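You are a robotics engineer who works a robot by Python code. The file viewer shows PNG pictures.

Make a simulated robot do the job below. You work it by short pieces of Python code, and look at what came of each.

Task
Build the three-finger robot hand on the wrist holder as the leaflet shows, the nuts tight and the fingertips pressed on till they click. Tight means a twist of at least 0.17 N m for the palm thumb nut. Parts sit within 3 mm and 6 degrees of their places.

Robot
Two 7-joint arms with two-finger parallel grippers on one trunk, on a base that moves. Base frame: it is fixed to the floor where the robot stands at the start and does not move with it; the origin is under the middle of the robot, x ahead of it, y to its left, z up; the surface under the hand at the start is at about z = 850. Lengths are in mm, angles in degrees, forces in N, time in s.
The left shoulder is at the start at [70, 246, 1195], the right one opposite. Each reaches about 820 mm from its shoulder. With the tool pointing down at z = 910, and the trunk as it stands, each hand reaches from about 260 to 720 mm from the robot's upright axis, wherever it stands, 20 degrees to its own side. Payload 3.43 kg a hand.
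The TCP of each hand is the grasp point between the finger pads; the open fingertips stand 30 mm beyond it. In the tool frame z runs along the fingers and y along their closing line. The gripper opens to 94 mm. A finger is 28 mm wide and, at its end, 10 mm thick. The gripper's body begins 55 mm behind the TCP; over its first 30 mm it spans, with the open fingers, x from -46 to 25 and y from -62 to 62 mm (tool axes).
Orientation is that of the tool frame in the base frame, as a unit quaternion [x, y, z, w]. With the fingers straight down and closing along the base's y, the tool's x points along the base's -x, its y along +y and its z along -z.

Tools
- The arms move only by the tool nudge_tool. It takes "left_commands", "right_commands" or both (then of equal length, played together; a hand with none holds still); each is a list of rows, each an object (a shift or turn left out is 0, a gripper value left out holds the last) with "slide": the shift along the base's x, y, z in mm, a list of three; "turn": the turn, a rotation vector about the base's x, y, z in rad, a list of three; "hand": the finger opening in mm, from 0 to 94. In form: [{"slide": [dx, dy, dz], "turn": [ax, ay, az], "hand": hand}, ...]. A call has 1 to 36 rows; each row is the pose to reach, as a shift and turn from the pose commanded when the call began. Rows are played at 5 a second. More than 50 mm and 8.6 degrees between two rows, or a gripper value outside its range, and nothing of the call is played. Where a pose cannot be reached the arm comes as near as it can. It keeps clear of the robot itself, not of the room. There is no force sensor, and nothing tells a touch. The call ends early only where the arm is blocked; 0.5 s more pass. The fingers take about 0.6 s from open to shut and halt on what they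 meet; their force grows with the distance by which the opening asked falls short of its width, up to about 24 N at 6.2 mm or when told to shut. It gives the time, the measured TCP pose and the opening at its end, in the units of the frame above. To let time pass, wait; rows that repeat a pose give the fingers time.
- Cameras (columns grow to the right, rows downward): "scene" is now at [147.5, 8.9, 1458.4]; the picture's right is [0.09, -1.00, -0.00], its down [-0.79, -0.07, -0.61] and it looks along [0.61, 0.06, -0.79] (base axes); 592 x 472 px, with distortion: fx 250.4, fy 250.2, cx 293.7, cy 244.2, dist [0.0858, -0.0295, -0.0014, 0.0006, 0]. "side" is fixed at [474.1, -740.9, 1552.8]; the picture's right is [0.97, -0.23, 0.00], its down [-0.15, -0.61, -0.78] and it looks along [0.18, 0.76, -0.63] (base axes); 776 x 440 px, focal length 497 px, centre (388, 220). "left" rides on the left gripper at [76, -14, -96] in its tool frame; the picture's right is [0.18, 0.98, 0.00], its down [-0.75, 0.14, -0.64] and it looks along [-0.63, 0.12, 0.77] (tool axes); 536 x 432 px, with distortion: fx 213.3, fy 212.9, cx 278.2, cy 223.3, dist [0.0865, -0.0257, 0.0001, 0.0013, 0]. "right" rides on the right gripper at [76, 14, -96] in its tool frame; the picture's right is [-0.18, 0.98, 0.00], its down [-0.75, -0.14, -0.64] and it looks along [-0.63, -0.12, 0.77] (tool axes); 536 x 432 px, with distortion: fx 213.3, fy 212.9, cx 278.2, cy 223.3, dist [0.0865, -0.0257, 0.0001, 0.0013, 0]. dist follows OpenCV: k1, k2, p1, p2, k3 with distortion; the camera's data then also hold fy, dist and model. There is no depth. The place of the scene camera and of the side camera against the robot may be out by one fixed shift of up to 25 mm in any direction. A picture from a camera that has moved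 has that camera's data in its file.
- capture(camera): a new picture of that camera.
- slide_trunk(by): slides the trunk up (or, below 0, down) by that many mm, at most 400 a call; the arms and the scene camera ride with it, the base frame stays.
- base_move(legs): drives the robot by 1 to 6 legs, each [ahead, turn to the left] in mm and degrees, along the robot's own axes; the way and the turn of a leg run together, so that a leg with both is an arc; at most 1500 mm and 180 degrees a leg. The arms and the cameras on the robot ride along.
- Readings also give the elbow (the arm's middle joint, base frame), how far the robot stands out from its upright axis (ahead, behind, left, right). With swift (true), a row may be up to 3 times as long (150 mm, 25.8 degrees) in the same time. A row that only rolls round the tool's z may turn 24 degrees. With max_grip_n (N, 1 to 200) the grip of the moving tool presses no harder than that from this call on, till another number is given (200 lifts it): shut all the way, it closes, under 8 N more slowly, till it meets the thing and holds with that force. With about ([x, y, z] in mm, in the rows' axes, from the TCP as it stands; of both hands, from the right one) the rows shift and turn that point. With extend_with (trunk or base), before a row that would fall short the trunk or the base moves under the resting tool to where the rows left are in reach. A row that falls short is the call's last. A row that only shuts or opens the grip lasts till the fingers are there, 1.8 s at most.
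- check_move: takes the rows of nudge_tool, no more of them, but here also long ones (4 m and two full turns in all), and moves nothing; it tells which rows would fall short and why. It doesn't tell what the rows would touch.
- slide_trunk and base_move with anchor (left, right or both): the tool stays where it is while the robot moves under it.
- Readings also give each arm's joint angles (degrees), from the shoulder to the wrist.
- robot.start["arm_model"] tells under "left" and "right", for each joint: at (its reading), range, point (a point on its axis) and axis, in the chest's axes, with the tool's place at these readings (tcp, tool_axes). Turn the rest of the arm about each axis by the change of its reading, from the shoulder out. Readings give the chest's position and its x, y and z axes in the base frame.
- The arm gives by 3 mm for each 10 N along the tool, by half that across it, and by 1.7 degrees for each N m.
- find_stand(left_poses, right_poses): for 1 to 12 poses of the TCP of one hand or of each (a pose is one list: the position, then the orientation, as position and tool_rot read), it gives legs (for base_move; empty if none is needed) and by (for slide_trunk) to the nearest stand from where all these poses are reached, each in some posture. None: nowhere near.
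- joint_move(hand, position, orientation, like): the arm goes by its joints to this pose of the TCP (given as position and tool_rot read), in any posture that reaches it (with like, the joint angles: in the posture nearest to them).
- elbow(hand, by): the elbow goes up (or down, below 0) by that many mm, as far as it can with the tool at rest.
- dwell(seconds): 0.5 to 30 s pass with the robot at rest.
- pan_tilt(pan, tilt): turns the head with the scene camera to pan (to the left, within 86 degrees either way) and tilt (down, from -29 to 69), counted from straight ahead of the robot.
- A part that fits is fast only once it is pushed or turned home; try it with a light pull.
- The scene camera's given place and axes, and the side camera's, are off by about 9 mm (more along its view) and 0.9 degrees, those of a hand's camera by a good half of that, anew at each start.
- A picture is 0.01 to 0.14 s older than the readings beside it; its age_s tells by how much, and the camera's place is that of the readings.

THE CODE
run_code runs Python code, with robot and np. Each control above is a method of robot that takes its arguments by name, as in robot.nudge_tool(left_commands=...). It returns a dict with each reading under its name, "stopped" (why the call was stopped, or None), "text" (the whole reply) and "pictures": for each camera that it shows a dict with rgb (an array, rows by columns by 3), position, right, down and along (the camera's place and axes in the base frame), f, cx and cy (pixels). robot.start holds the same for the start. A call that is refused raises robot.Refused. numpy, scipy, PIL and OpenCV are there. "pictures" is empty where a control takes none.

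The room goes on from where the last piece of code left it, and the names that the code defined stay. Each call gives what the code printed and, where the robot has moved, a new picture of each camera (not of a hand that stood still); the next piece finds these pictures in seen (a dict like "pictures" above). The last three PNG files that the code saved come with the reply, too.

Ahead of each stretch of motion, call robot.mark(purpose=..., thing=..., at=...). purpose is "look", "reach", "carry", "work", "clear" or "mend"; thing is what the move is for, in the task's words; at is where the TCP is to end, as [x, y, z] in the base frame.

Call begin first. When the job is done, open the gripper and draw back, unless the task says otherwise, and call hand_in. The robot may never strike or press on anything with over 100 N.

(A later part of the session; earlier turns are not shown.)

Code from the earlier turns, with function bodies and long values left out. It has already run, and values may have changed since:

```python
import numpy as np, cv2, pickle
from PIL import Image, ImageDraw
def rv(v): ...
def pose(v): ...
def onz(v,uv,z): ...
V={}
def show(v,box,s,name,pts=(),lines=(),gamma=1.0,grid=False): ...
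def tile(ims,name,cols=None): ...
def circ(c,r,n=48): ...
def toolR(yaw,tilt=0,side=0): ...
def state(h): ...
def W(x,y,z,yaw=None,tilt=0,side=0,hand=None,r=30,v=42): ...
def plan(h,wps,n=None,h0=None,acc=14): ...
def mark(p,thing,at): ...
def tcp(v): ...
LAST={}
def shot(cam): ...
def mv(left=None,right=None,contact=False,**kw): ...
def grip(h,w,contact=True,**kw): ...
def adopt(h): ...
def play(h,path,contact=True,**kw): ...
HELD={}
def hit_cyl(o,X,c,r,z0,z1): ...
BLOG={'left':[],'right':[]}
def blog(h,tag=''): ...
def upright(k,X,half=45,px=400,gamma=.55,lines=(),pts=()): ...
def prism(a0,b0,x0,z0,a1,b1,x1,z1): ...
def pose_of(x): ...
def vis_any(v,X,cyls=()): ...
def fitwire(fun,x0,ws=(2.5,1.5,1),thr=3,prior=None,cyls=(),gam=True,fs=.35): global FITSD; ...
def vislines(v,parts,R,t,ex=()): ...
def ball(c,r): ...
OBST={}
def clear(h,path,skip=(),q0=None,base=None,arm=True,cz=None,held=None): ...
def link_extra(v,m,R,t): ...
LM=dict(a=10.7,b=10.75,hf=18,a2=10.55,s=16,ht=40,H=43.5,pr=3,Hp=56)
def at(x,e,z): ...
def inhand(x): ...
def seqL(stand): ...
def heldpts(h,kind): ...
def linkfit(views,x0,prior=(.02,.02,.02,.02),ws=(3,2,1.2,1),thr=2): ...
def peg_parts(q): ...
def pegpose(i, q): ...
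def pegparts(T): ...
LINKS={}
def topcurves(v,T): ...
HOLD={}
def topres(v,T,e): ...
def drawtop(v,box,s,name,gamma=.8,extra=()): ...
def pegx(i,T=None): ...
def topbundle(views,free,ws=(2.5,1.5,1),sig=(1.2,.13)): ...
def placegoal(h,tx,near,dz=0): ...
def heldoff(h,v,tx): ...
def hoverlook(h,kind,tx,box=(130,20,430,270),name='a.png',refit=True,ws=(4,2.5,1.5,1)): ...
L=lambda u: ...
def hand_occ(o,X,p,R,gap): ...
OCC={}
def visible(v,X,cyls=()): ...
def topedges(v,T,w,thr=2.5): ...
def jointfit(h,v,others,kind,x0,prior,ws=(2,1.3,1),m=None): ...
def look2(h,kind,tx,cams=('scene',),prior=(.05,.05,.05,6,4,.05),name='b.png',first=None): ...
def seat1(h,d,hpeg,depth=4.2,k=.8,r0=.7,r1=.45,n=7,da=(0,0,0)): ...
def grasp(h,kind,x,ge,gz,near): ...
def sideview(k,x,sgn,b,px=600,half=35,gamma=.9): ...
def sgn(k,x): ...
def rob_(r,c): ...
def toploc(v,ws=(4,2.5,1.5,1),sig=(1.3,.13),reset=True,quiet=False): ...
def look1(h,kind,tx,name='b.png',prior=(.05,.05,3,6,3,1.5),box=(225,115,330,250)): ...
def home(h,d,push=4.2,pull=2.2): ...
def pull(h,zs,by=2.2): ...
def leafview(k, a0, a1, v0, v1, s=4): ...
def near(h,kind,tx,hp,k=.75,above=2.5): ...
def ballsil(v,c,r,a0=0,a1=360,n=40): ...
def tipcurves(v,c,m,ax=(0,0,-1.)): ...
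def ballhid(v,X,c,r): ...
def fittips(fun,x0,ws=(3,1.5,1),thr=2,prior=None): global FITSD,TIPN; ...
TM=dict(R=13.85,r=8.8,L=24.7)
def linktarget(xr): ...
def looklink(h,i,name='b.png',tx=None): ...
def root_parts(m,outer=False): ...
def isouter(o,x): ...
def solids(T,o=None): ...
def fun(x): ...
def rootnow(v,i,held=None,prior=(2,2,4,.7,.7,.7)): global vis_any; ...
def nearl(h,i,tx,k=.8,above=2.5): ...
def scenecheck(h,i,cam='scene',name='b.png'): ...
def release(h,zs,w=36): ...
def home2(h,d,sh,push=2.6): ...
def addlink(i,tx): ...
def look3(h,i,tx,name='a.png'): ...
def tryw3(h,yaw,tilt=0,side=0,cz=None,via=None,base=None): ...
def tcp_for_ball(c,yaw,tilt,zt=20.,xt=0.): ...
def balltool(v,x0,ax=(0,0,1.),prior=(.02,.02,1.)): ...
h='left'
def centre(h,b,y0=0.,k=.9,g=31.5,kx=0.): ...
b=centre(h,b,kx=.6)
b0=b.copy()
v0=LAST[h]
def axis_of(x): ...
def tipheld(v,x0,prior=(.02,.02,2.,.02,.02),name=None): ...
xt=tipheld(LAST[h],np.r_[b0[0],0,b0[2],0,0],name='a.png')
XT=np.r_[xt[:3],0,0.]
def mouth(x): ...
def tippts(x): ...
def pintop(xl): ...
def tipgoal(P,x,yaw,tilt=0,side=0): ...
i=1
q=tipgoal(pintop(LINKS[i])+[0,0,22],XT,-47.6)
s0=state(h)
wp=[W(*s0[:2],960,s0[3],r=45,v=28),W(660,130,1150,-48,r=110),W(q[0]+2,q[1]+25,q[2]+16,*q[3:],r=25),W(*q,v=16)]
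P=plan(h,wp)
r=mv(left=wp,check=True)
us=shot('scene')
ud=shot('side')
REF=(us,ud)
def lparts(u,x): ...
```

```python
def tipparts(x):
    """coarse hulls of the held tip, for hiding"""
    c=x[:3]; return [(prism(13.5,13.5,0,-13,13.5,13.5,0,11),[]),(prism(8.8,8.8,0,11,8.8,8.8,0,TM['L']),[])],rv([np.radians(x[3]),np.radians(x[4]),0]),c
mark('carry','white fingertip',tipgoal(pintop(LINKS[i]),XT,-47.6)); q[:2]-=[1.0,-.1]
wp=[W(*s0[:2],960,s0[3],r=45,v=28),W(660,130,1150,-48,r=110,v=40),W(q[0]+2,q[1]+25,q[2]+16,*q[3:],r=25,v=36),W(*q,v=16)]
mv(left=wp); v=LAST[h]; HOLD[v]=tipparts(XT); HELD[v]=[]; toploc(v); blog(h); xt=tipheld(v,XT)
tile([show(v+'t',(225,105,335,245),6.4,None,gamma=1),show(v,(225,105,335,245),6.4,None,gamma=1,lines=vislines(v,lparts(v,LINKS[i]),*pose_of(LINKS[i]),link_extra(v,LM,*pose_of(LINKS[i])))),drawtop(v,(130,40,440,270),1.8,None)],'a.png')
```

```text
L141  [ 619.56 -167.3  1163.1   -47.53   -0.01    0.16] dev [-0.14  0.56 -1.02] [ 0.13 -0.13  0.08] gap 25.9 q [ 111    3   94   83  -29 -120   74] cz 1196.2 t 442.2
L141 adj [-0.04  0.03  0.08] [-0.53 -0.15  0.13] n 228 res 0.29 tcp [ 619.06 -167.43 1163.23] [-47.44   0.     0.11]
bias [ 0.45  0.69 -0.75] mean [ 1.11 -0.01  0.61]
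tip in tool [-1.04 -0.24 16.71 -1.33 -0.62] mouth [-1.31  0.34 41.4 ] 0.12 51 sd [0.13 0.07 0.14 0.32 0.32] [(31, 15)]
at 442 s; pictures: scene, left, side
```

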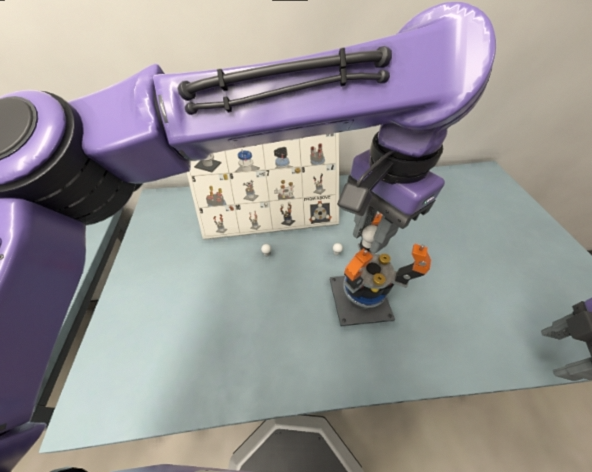

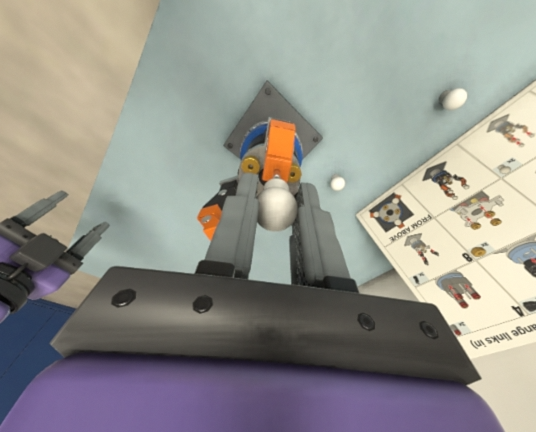

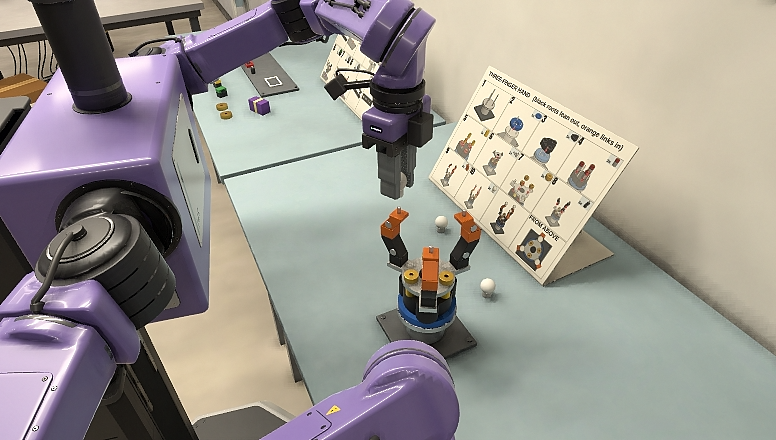

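```python
def linknow(v,i,prior=(.3,.3,2,.5,.7,.7),x0=None):
    o=pose(V[v])[1]; parts=lparts(v,LINKS[i]); p,R=tcp(v)
    global vis_any
    va=vis_any
    def vis2(u,X,cyls=()):
        ok=va(u,X,cyls)
        if v in HOLD: ok&=~ballhid(v,X,p+R@XT[:3],14.8)&~hit_cyl(o,X,p+R@mouth(XT),9.5,(p+R@mouth(XT))[2]-.7,(p+R@XT[:3])[2])
        return ok
    vis_any=vis2; x0=np.r_[LINKS[i][:4],0,0] if x0 is None else x0
    try: x,res,n=fitwire(lambda x:[(v,parts,*pose_of(x),link_extra(v,LM,*pose_of(x)))],x0,ws=(2,1.2,1),thr=2,prior=np.array(prior))
    finally: vis_any=va
    print('  link',i,x-np.r_[LINKS[i][:4],0,0],res,n,'pin shift',pintop(x)-pintop(LINKS[i])); return x
def tipoff(v,x,P):
    p,R=tcp(v); d=p+R@mouth(x)-P; print('  mouth off (world)',d,'(tool x,y)',(np.r_[d[:2],0]@R)[:2],'axis',np.degrees((R@axis_of(x))[:2])); return d
xl=linknow(v,i); tipoff(v,XT,pintop(xl)); tipoff(v,XT,pintop(LINKS[i]))
tile([show(v+'t',(240,110,320,240),7.5,None,gamma=1),show(v,(240,110,320,240),7.5,None,gamma=1,lines=vislines(v,lparts(v,xl),*pose_of(xl),link_extra(v,LM,*pose_of(xl)))),show(v+'t',(240,110,320,240),7.5,None,gamma=1,lines=tipcurves(v+'t',XT[:3],TM,axis_of(XT)))],'c.png')
```

```text
link 1 [-0.43  0.42  6.2  -0.19 -1.73 -2.78] 0.23 121 pin shift [-3.3   2.14  7.  ]
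  mouth off (world) [ 1.75 -1.63 14.25] (tool x,y) [-2.38  0.19] axis [0.08 0.07]
  mouth off (world) [-1.55  0.51 21.24] (tool x,y) [ 1.43 -0.8 ] axis [0.08 0.07]
at 442 s; pictures: c.png
```

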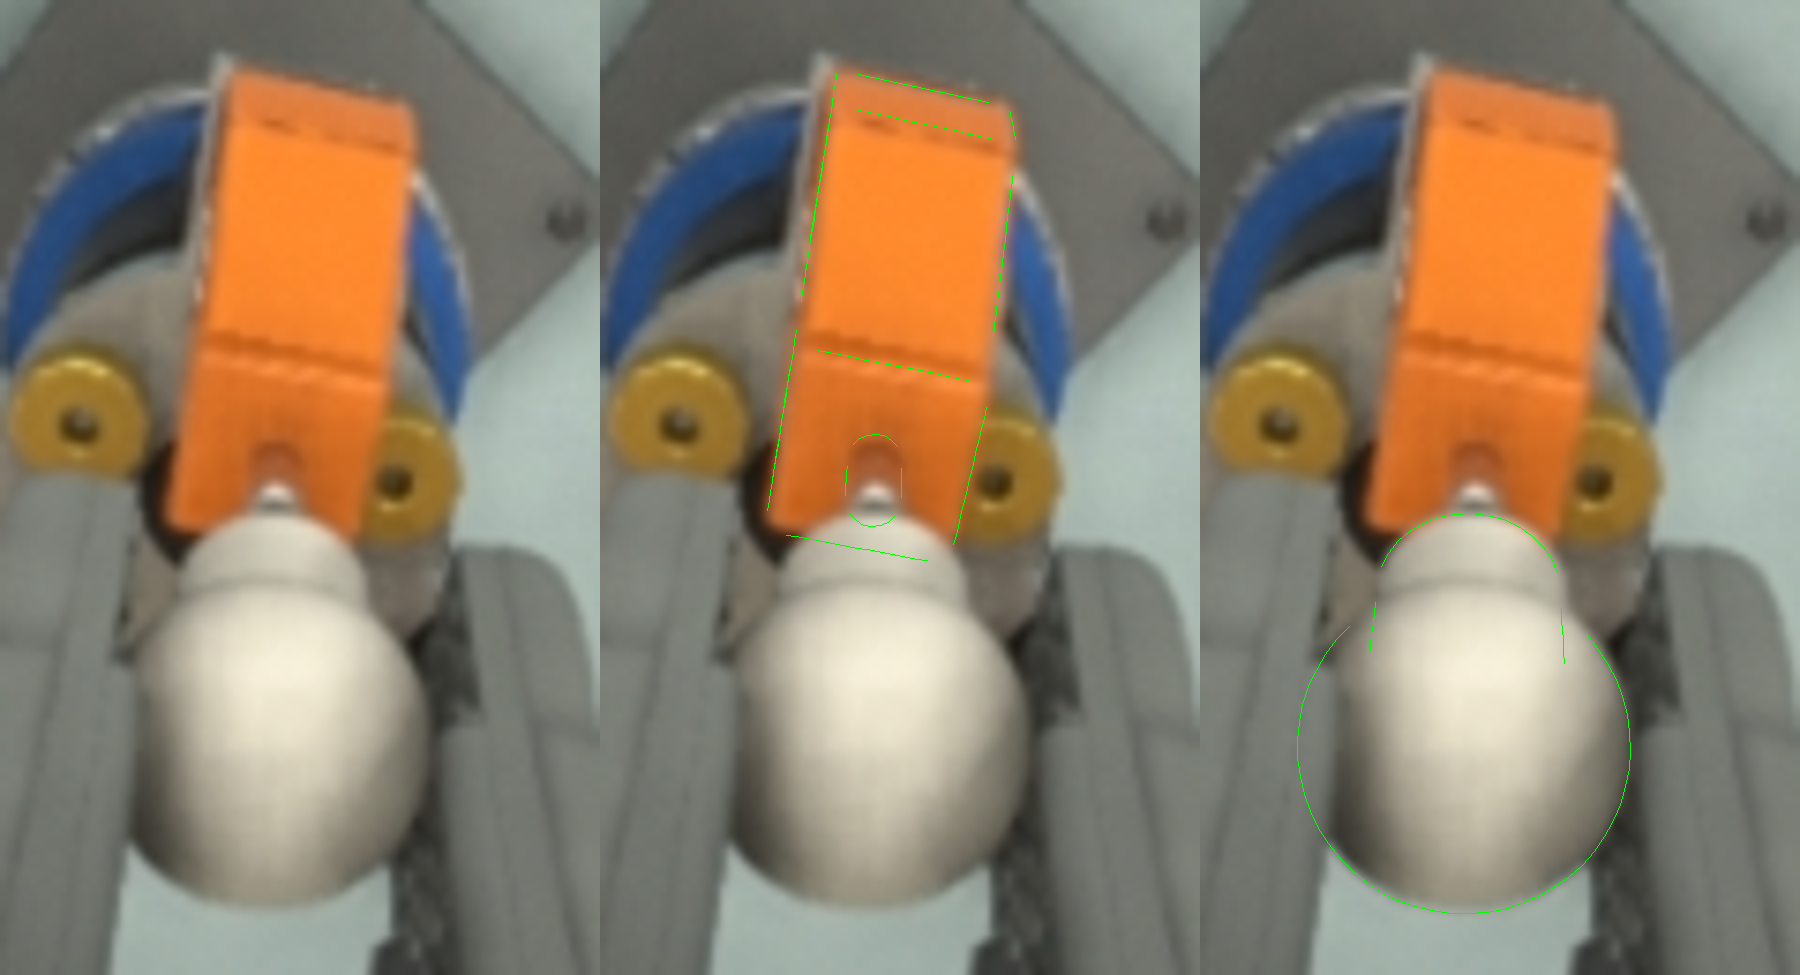

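```python
xl=linknow(v,i,prior=(.3,.3,30,.5,10,10)); tipoff(v,XT,pintop(xl))
for nm,uv,z in(('top',(274,498),1100.0),('base near rim',(277,441),1088.3)):
    uv=np.array(uv)/7.5+[240,110]-.5+.5/7.5; X=onz(v,uv,z); X=np.ravel(X); print(nm,X,X-pintop(LINKS[i]),(np.r_[(X-pintop(LINKS[i]))[:2],0]@tcp(v)[1])[:2])
def fixedviews(h,i,x,name='a.png',half=40,up=14):
    v=LAST[h]; p,R=tcp(v); T=[]; U=[]
    for cam in('scene','side'):
        u=shot(cam); OCC[u]=[(p,R,V[v]['gap'])]; toploc(u,ws=(2,1.5,1),sig=(2,.15),quiet=True); U.append(u); X=pintop(LINKS[i])+[0,0,up]
        T+=[upright(u,X,half,470,gamma=.9),upright(u,X,half,470,gamma=.9,lines=tipcurves(u,p+R@x[:3],TM,R@axis_of(x))+vislines(u,lparts(u,LINKS[i]),*pose_of(LINKS[i]),link_extra(u,LM,*pose_of(LINKS[i]))))]
    im=Image.new('RGB',(1880,470)); [im.paste(t,(470*k,0)) for k,t in enumerate(T)]; im.save(name); return U
U=fixedviews(h,i,XT)
```

```text
link 1 [ 0.38 -0.57  0.   -0.68  0.   -0.  ] 0.35 109 pin shift [ 0.23 -0.7   0.  ]
  mouth off (world) [-1.79  1.22 21.24] (tool x,y) [ 2.11 -0.49] axis [0.08 0.07]
top [ 620.79 -168.7  1100.  ] [-0.78  0.26 -0.6 ] [ 0.72 -0.4 ]
base near rim [ 620.17 -167.97 1088.3 ] [ -1.41   1.   -12.3 ] [ 1.68 -0.36]
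at 442 s; pictures: a.png
```

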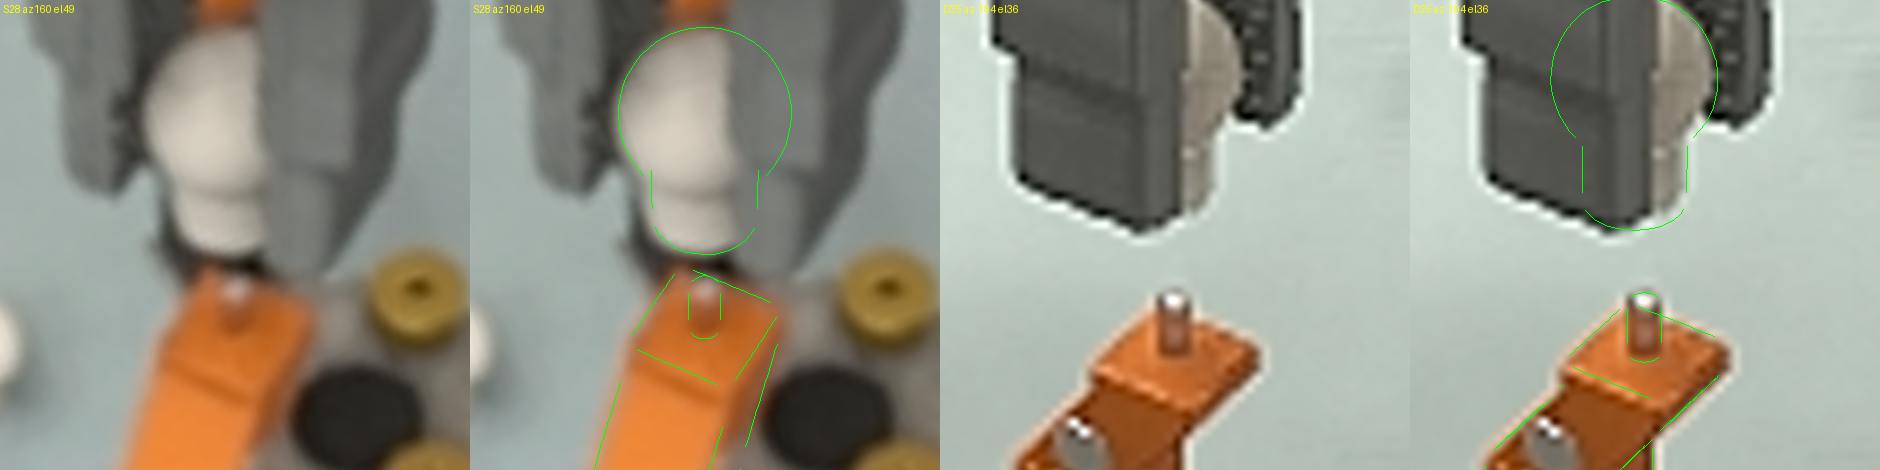

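```python
XT=np.array([-1.3,-.1,16.7,-.5,0]); PIN={i:pintop(LINKS[i])+tcp(v)[1]@[-.2,-.35,0]+[0,0,-.4]}
def neart(h,i,k=.85,above=2.5):
    adopt(h); s0=state(h); q=tipgoal(PIN[i]+[0,0,above],XT,*s0[3:]); q[:2]=s0[:2]+k*(q[:2]-s0[:2]); mv(**{h:[W(*q,v=6)]},contact=True)
def lookt(h,i,name='b.png',fix=True):
    v=LAST[h]; HOLD[v]=tipparts(XT); HELD[v]=[]; toploc(v); blog(h); xt=tipheld(v,XT); xl=linknow(v,i,prior=(.3,.3,30,.5,10,10)); d=tipoff(v,XT,PIN[i]); tipoff(v,xt,pintop(xl))
    bx=(240,125,320,240); tile([show(v+'t',bx,7.5,None,gamma=1),show(v,bx,7.5,None,gamma=1,lines=vislines(v,lparts(v,LINKS[i]),*pose_of(LINKS[i]),link_extra(v,LM,*pose_of(LINKS[i])))),show(v+'t',bx,7.5,None,gamma=1,lines=tipcurves(v+'t',XT[:3],TM,axis_of(XT)))],name)
    if fix: fixedviews(h,i,XT,up=6,half=35)
    return d
neart(h,i); d=lookt(h,i)
```

```text
adopted [ 619.06 -167.43 1163.23  -47.44    0.      0.11]
L142  [ 620.22 -168.36 1144.1   -47.44    0.      0.11] dev [-0.08 -0.83  0.58] [ 0.07 -0.05 -0.1 ] gap 25.9 q [ 109    3   93   84  -32 -118   73] cz 1196.2 t 443.4
L142 adj [-0.08 -0.02  0.1 ] [ 0.01 -0.05 -0.09] n 162 res 0.32 tcp [ 620.27 -169.26 1144.67] [-47.44   0.06   0.16]
bias [ 0.5  -0.22 -0.18] mean [ 1.01 -0.04  0.48]
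tip in tool [-1.09 -0.25 16.75 -1.35 -0.35] mouth [-1.24  0.33 41.44] 0.12 52 sd [0.13 0.07 0.14 0.3  0.31] [(32, 15)]
  link 1 [ 0.19 -0.65  0.    0.74  0.   -0.  ] 0.18 82 pin shift [ 0.34 -0.52  0.  ]
  mouth off (world) [-0.1  -0.74  3.07] (tool x,y) [-0.48 -0.58] axis [0.53 0.4 ]
  mouth off (world) [-0.44 -0.42  2.63] (tool x,y) [-0.01 -0.61] axis [1.39 0.72]
at 443 s; pictures: scene, left, side, b.png, a.png
```

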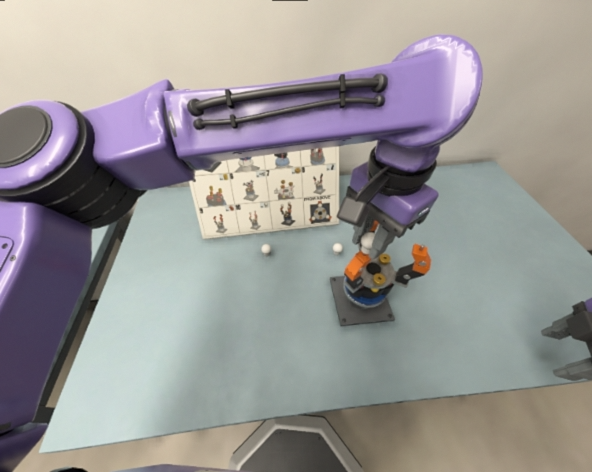

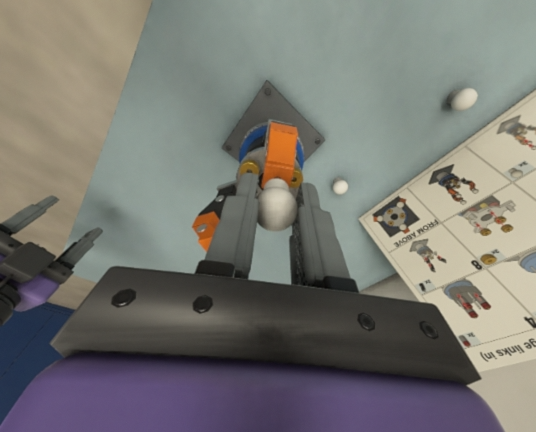

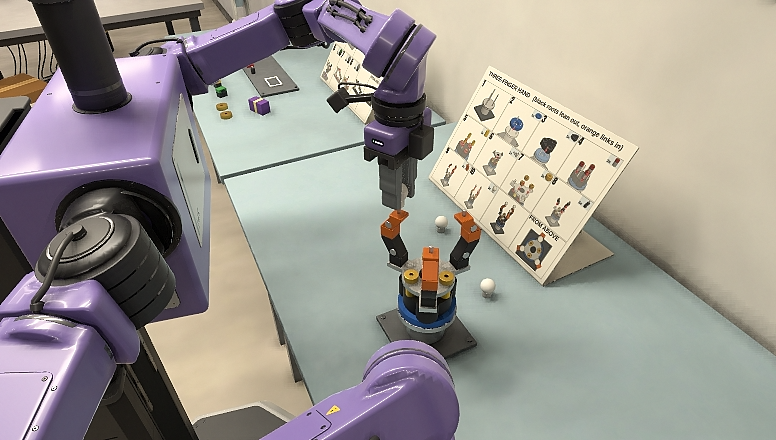

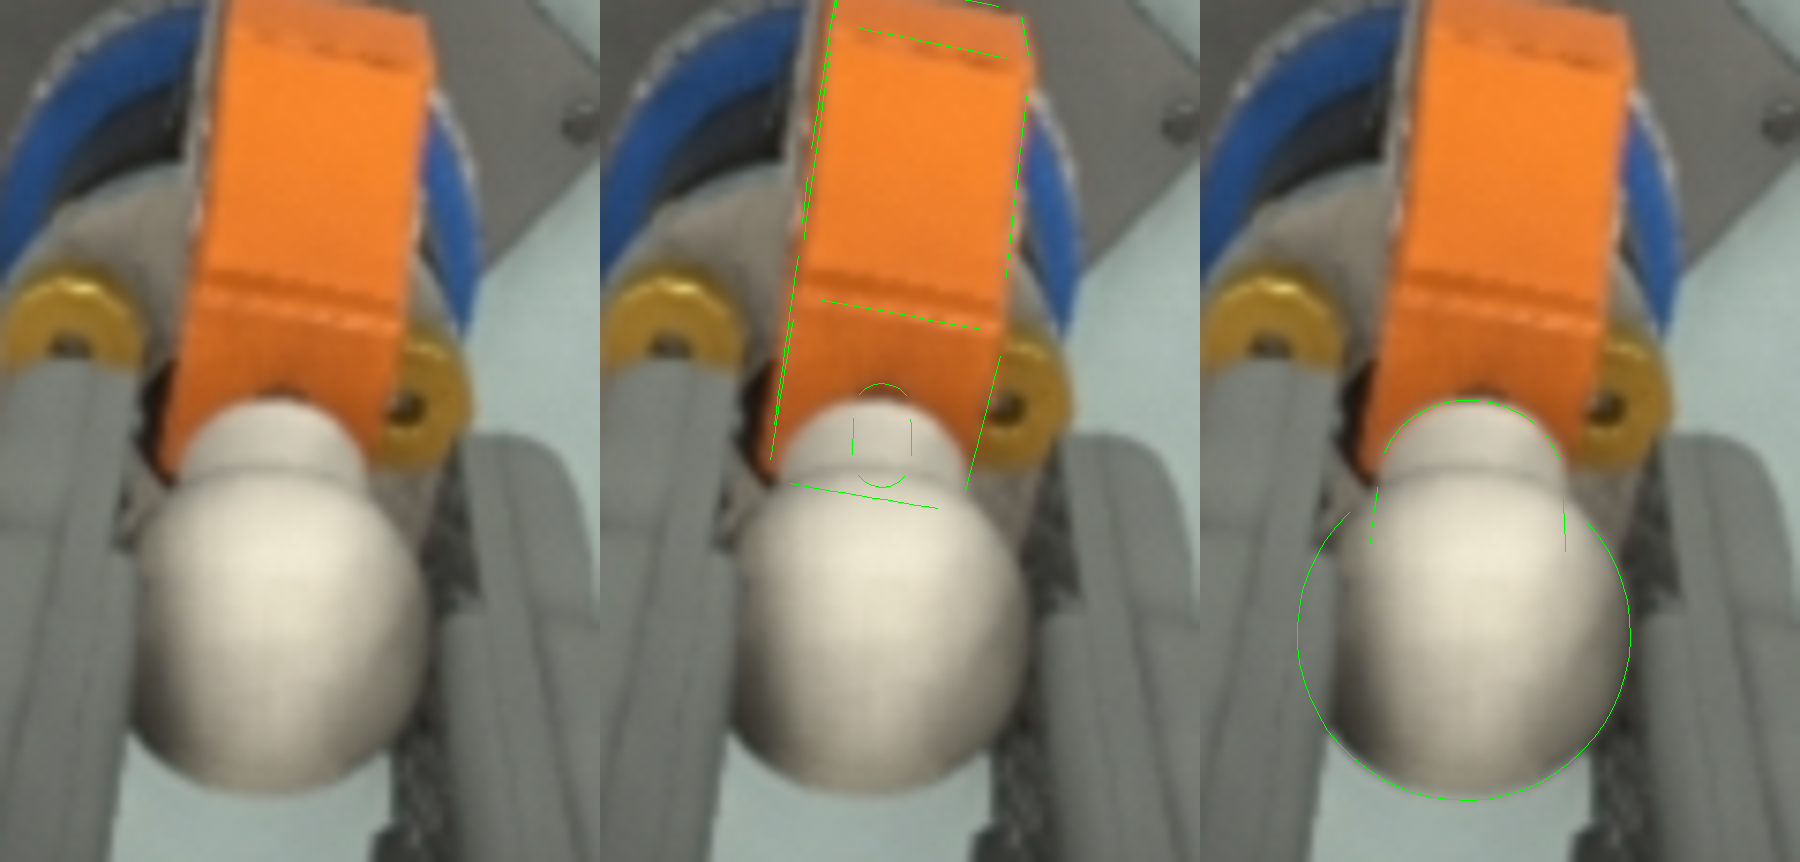

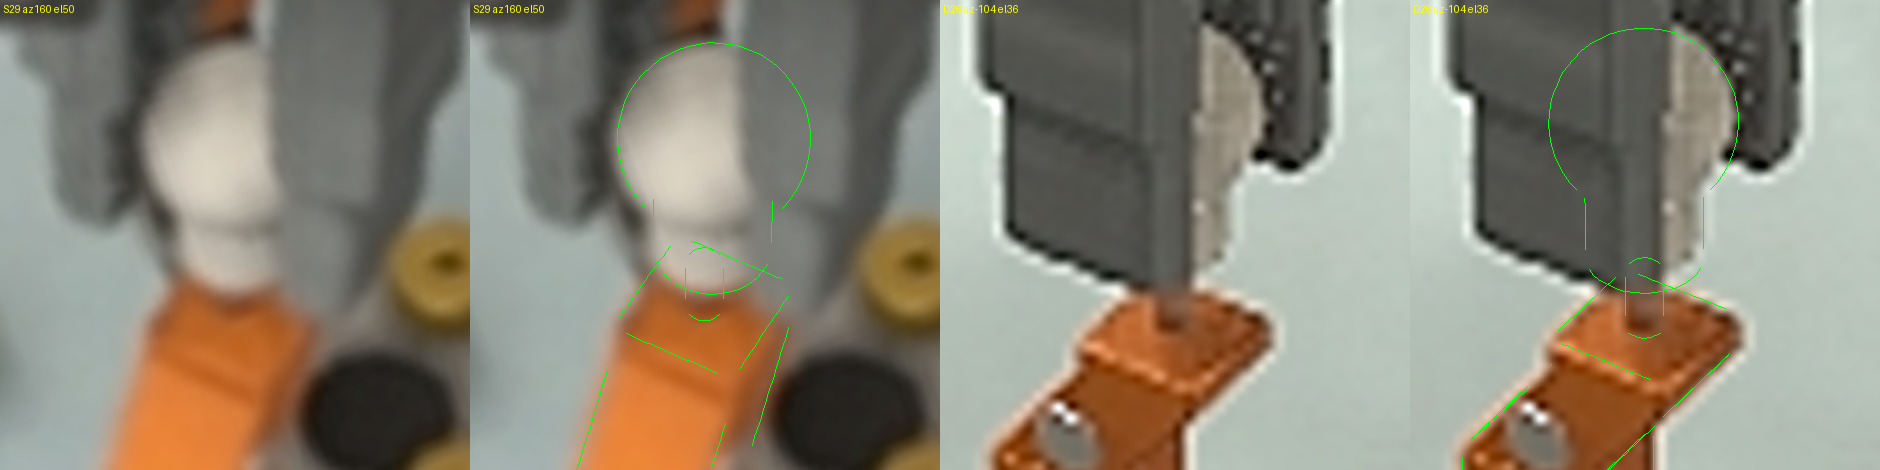

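```python
v=LAST[h]; dd=tcp(v)[1]@[0.05,-.45,0]; dd[2]=3.0
mark('work','white fingertip',tipgoal(PIN[i]-[0,0,12],XT,-47.5))
adopt(h); seat1(h,dd,0,depth=3.8,k=.9,r0=.6,r1=.4)
d=lookt(h,i)
```

```text
adopted [ 620.27 -169.26 1144.67  -47.44    0.06    0.16]
L143  [ 620.6  -169.02 1137.87  -47.44    0.06    0.16] dev [ 0.19  0.28 -0.18] [ 0.01  0.01 -0.07] gap 25.9 q [ 108    3   93   85  -33 -118   73] cz 1196.9 t 445.8
L143 adj [-0.13  0.    0.08] [ 0.17 -0.04  0.15] n 160 res 0.3 tcp [ 621.02 -168.91 1137.95] [-47.43   0.14   0.07]
bias [ 0.92 -0.11 -0.1 ] mean [ 1.   -0.05  0.4 ]
tip in tool [-1.1  -0.27 16.74 -1.34 -0.32] mouth [-1.24  0.31 41.43] 0.14 53 sd [0.13 0.06 0.14 0.3  0.31] [(33, 15)]
  link 1 [-0.06 -0.49  0.   -0.13  0.   -0.  ] 0.23 84 pin shift [-0.09 -0.51  0.  ]
  mouth off (world) [ 0.64 -0.48 -3.64] (tool x,y) [-0.78  0.14] axis [0.51 0.28]
  mouth off (world) [ 0.7  -0.18 -4.08] (tool x,y) [-0.6   0.39] axis [1.35 0.62]
at 446 s; pictures: scene, left, side, b.png, a.png
```

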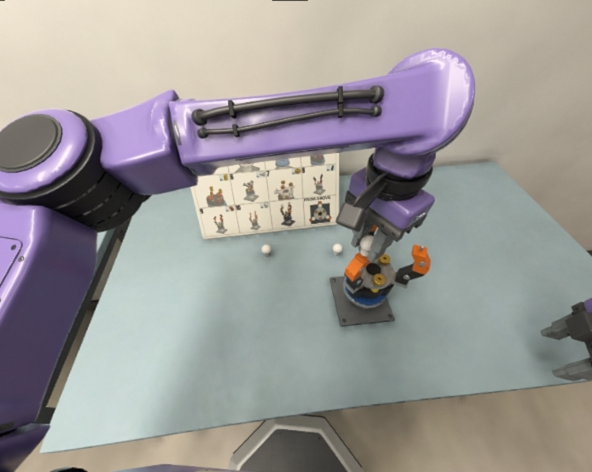

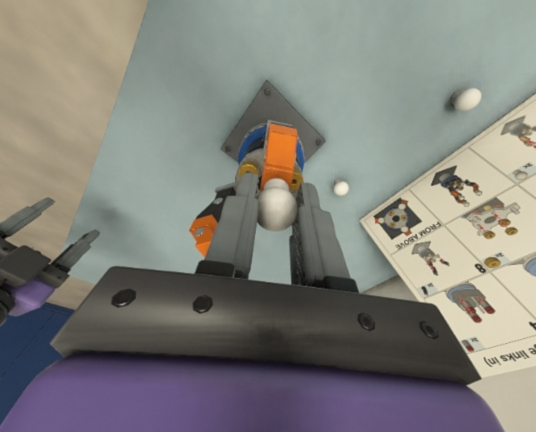

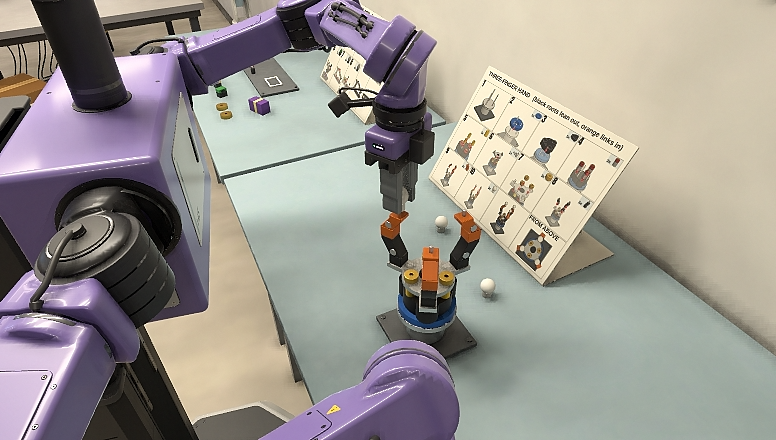

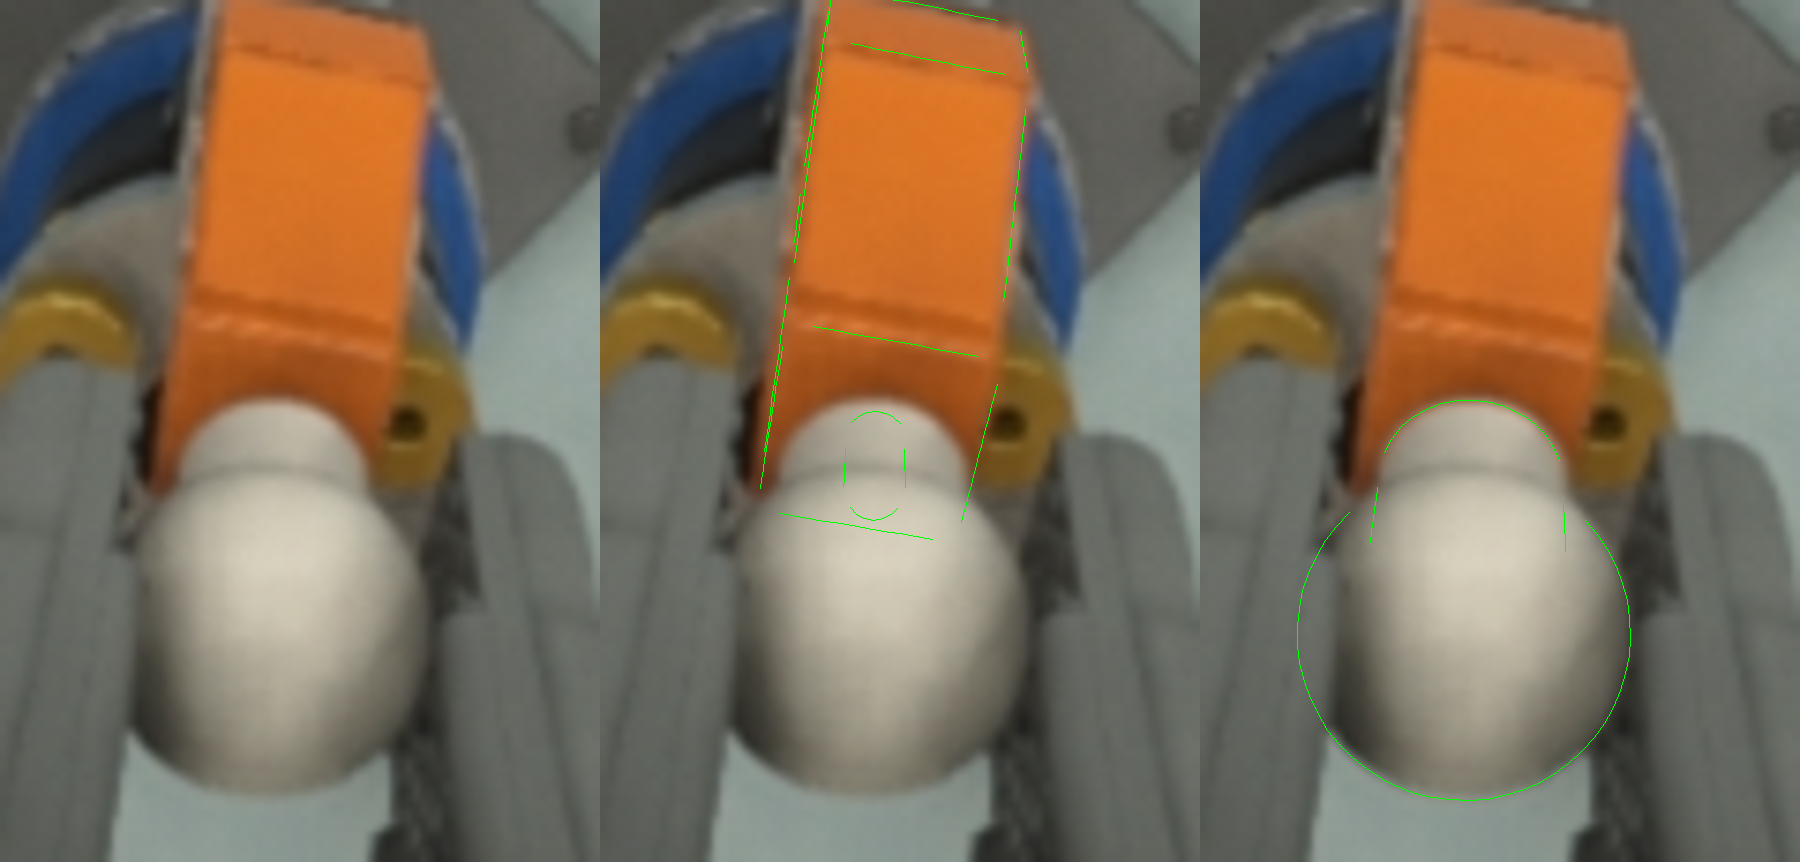

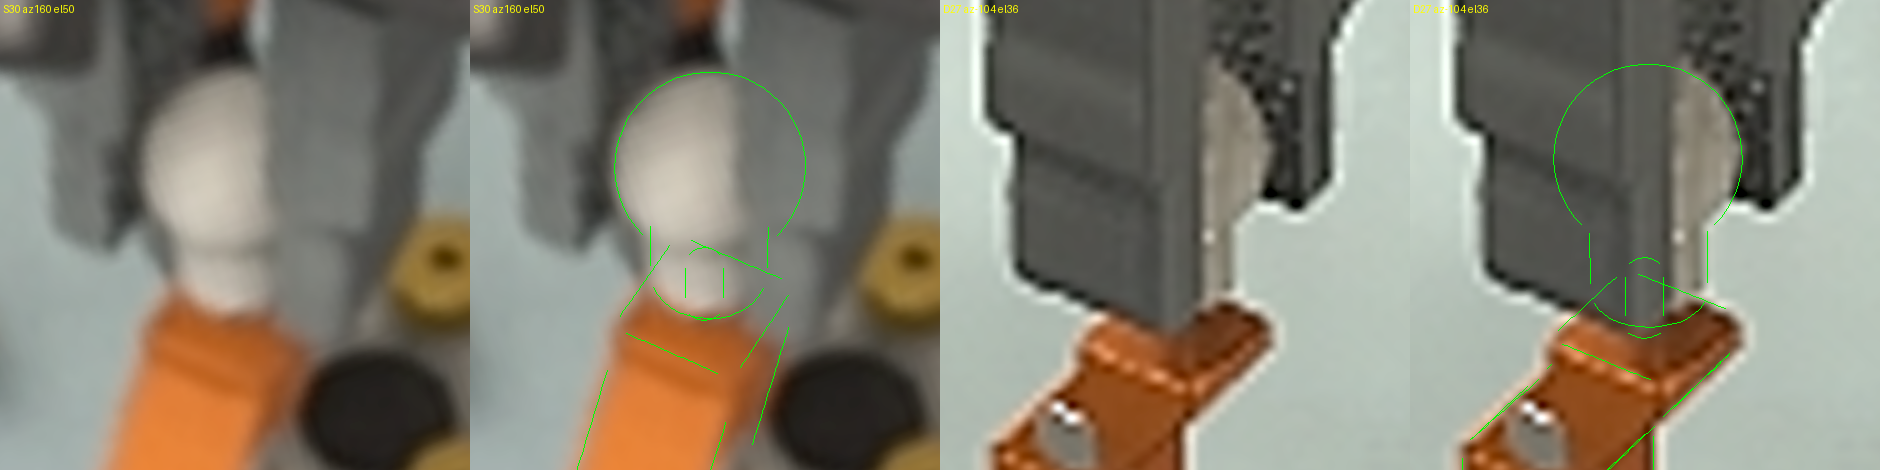

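```python
def press(h,d,push,sh=(0,0)):
    s0=state(h); a=list(s0[3:]); zs=s0[2]-d; n=max(1,int(np.ceil(d/3.4))); m=int(np.ceil(push/2.4)); zz=list(np.linspace(s0[2],zs,n+1)[1:])+list(np.linspace(zs,zs-push,m+1)[1:])
    play(h,[[*(s0[:2]+np.array(sh[:2])*min(1,(j+1)/2)),z,*a,0] for j,z in enumerate(zz)]); return zs
zs=press(h,8.0,7.0); d=lookt(h,i); print('mouth z',(tcp(LAST[h])[0]+tcp(LAST[h])[1]@mouth(XT))[2],'slab',at(LINKS[i],16,46)[2])
```

```text
L144  [ 620.6  -169.02 1122.87  -47.44    0.06    0.16] dev [-0.13  0.92  5.78] [-0.22 -0.01  0.02] gap 25.9 q [ 107    3   92   86  -35 -116   73] cz 1197.9 t 447.3
L144 adj [-0.07 -0.01  0.05] [-0.32  0.25  0.73] n 127 res 0.28 tcp [ 620.2  -167.92 1129.45] [-47.38   0.29  -0.03]
bias [0.1  0.88 6.4 ] mean [0.89 0.06 1.15]
tip in tool [-1.18 -0.22 16.79 -1.12 -0.01] mouth [-1.19  0.26 41.48] 0.15 53 sd [0.14 0.07 0.14 0.3  0.32] [(33, 15)]
  link 1 [-0.02 -0.16  0.   -0.39  0.01 -0.01] 0.18 70 pin shift [-0.11 -0.24  0.  ]
  mouth off (world) [ -0.16   0.38 -12.14] (tool x,y) [0.39 0.14] axis [0.54 0.11]
  mouth off (world) [ -0.14   0.42 -12.63] (tool x,y) [0.4  0.18] axis [1.01 0.51]
mouth z 1088.0534678320378 slab 1088.6
at 447 s; pictures: scene, left, side, b.png, a.png
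```

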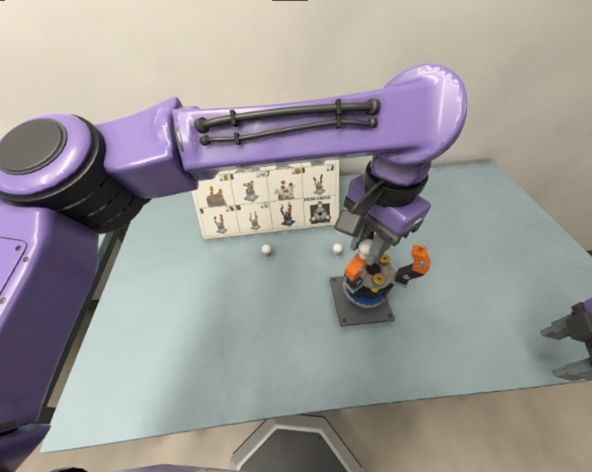

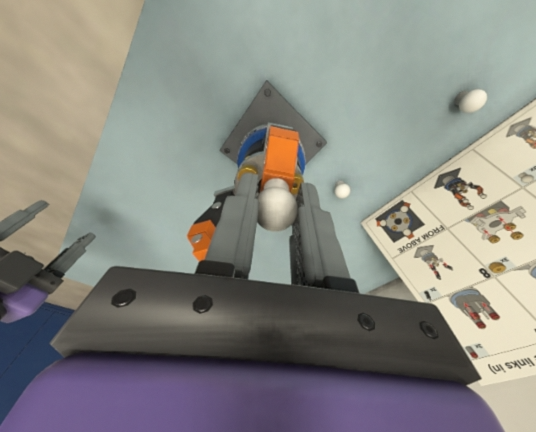

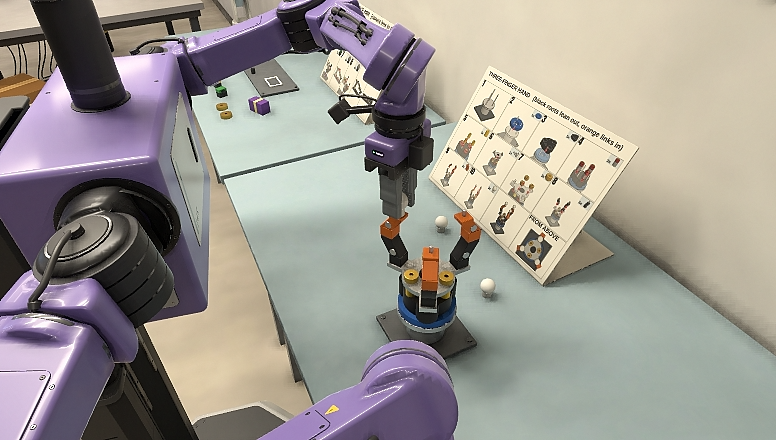

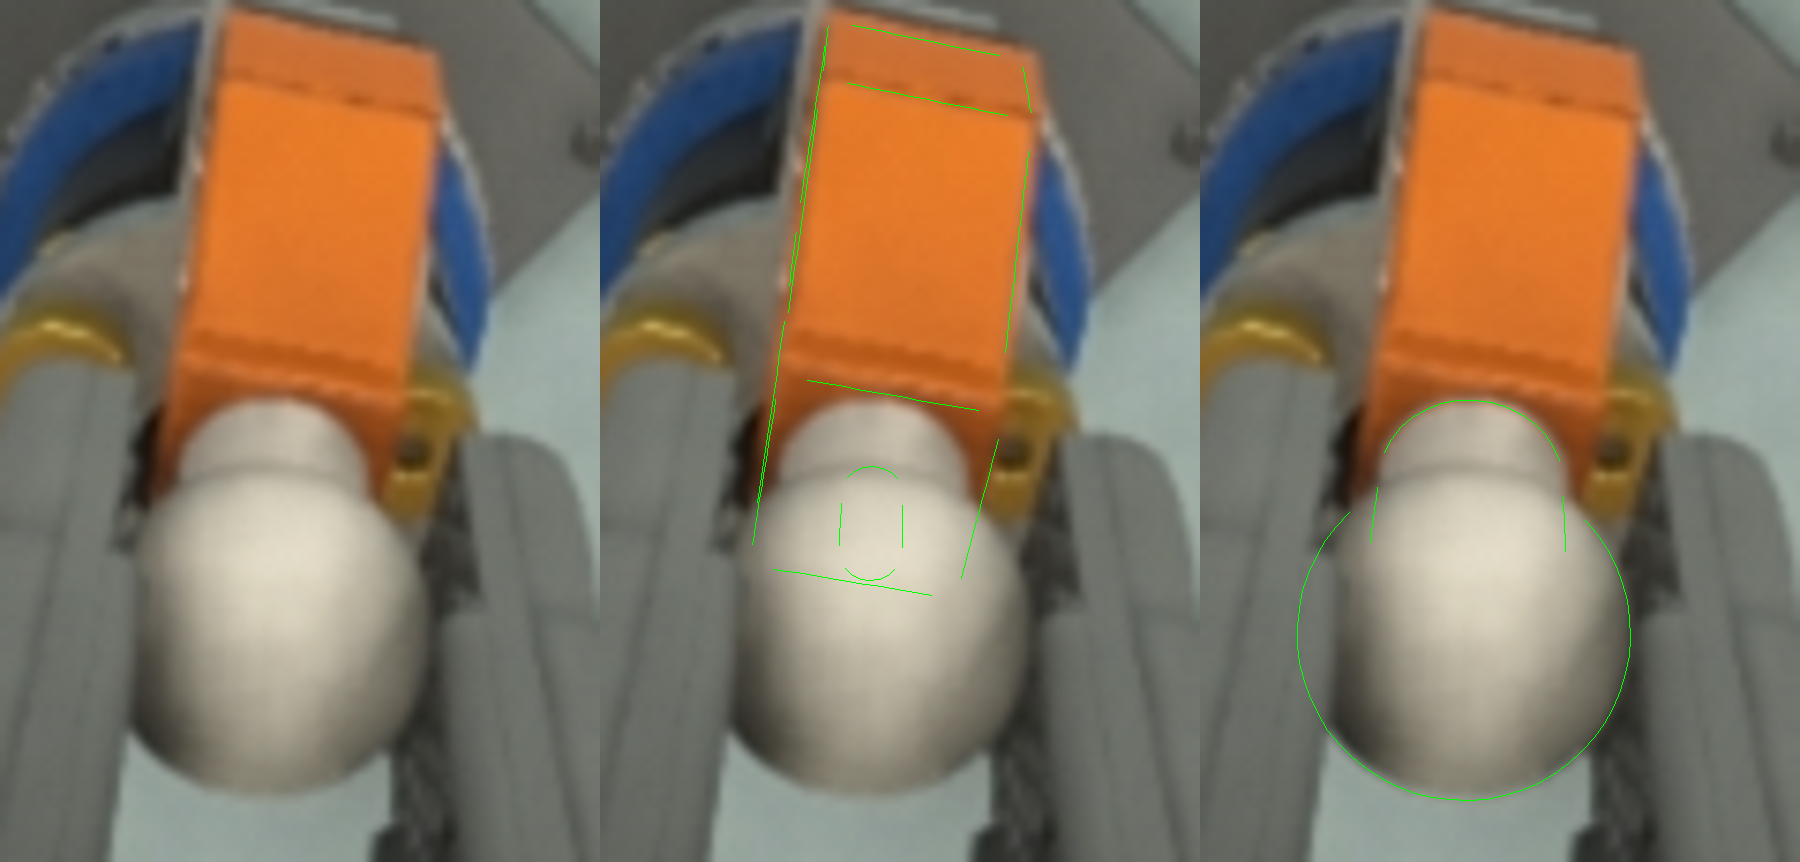

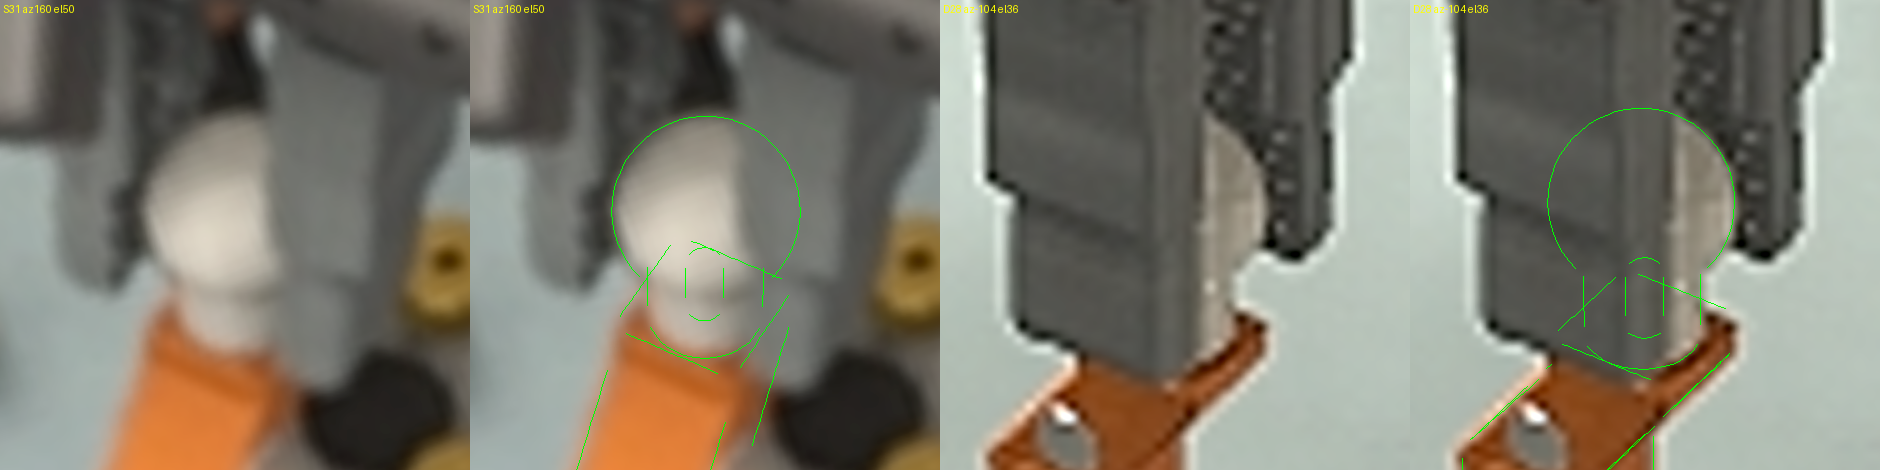

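```python
VP=LAST[h]; s0=state(h); a=list(s0[3:]); zseat=tcp(VP)[0][2]
mark('work','white fingertip',[*s0[:2],zseat+3.5])
play(h,[[*s0[:2],z,*a,0] for z in(zseat-3,zseat+.5,zseat+3.6)]); v=LAST[h]; HOLD[v]=tipparts(XT); HELD[v]=[]; toploc(v); blog(h); xt=tipheld(v,XT)
def cmp(v1,v2,u1,u2,X,name='a.png'):
    bx=(245,120,315,215); T=[show(k+'t',bx,6.5,None,gamma=1) for k in(v1,v2)]+[upright(k,X,45,480,gamma=.7) for k in(u1,u2)]
    im=Image.new('RGB',(sum(t.size[0] for t in T),620)); x=0
    for t in T: im.paste(t,(x,0)); x+=t.size[0]
    im.save(name)
u1='D28'; u2=shot('side'); V[u2]['adj']=V[u1]['adj'].copy(); cmp(VP,v,u1,u2,LINKS[i][:3]+[5,-5,20])
```

```text
L145  [ 620.6  -169.02 1133.05  -47.44    0.06    0.16] dev [-0.67  0.21 -0.32] [-0.06  0.12 -0.01] gap 25.9 q [ 108    3   92   85  -34 -116   73] cz 1197.4 t 448.4
L145 adj [-0.04 -0.04  0.06] [0.42 0.2  0.61] n 146 res 0.31 tcp [ 620.47 -168.6  1133.42] [-47.39   0.08   0.04]
bias [0.38 0.2  0.2 ] mean [0.83 0.08 1.04]
tip in tool [-1.15 -0.24 16.77 -1.19  0.13] mouth [-1.09  0.28 41.46] 0.15 53 sd [0.14 0.07 0.14 0.31 0.33] [(33, 15)]
at 448 s; pictures: scene, left, side, a.png
```

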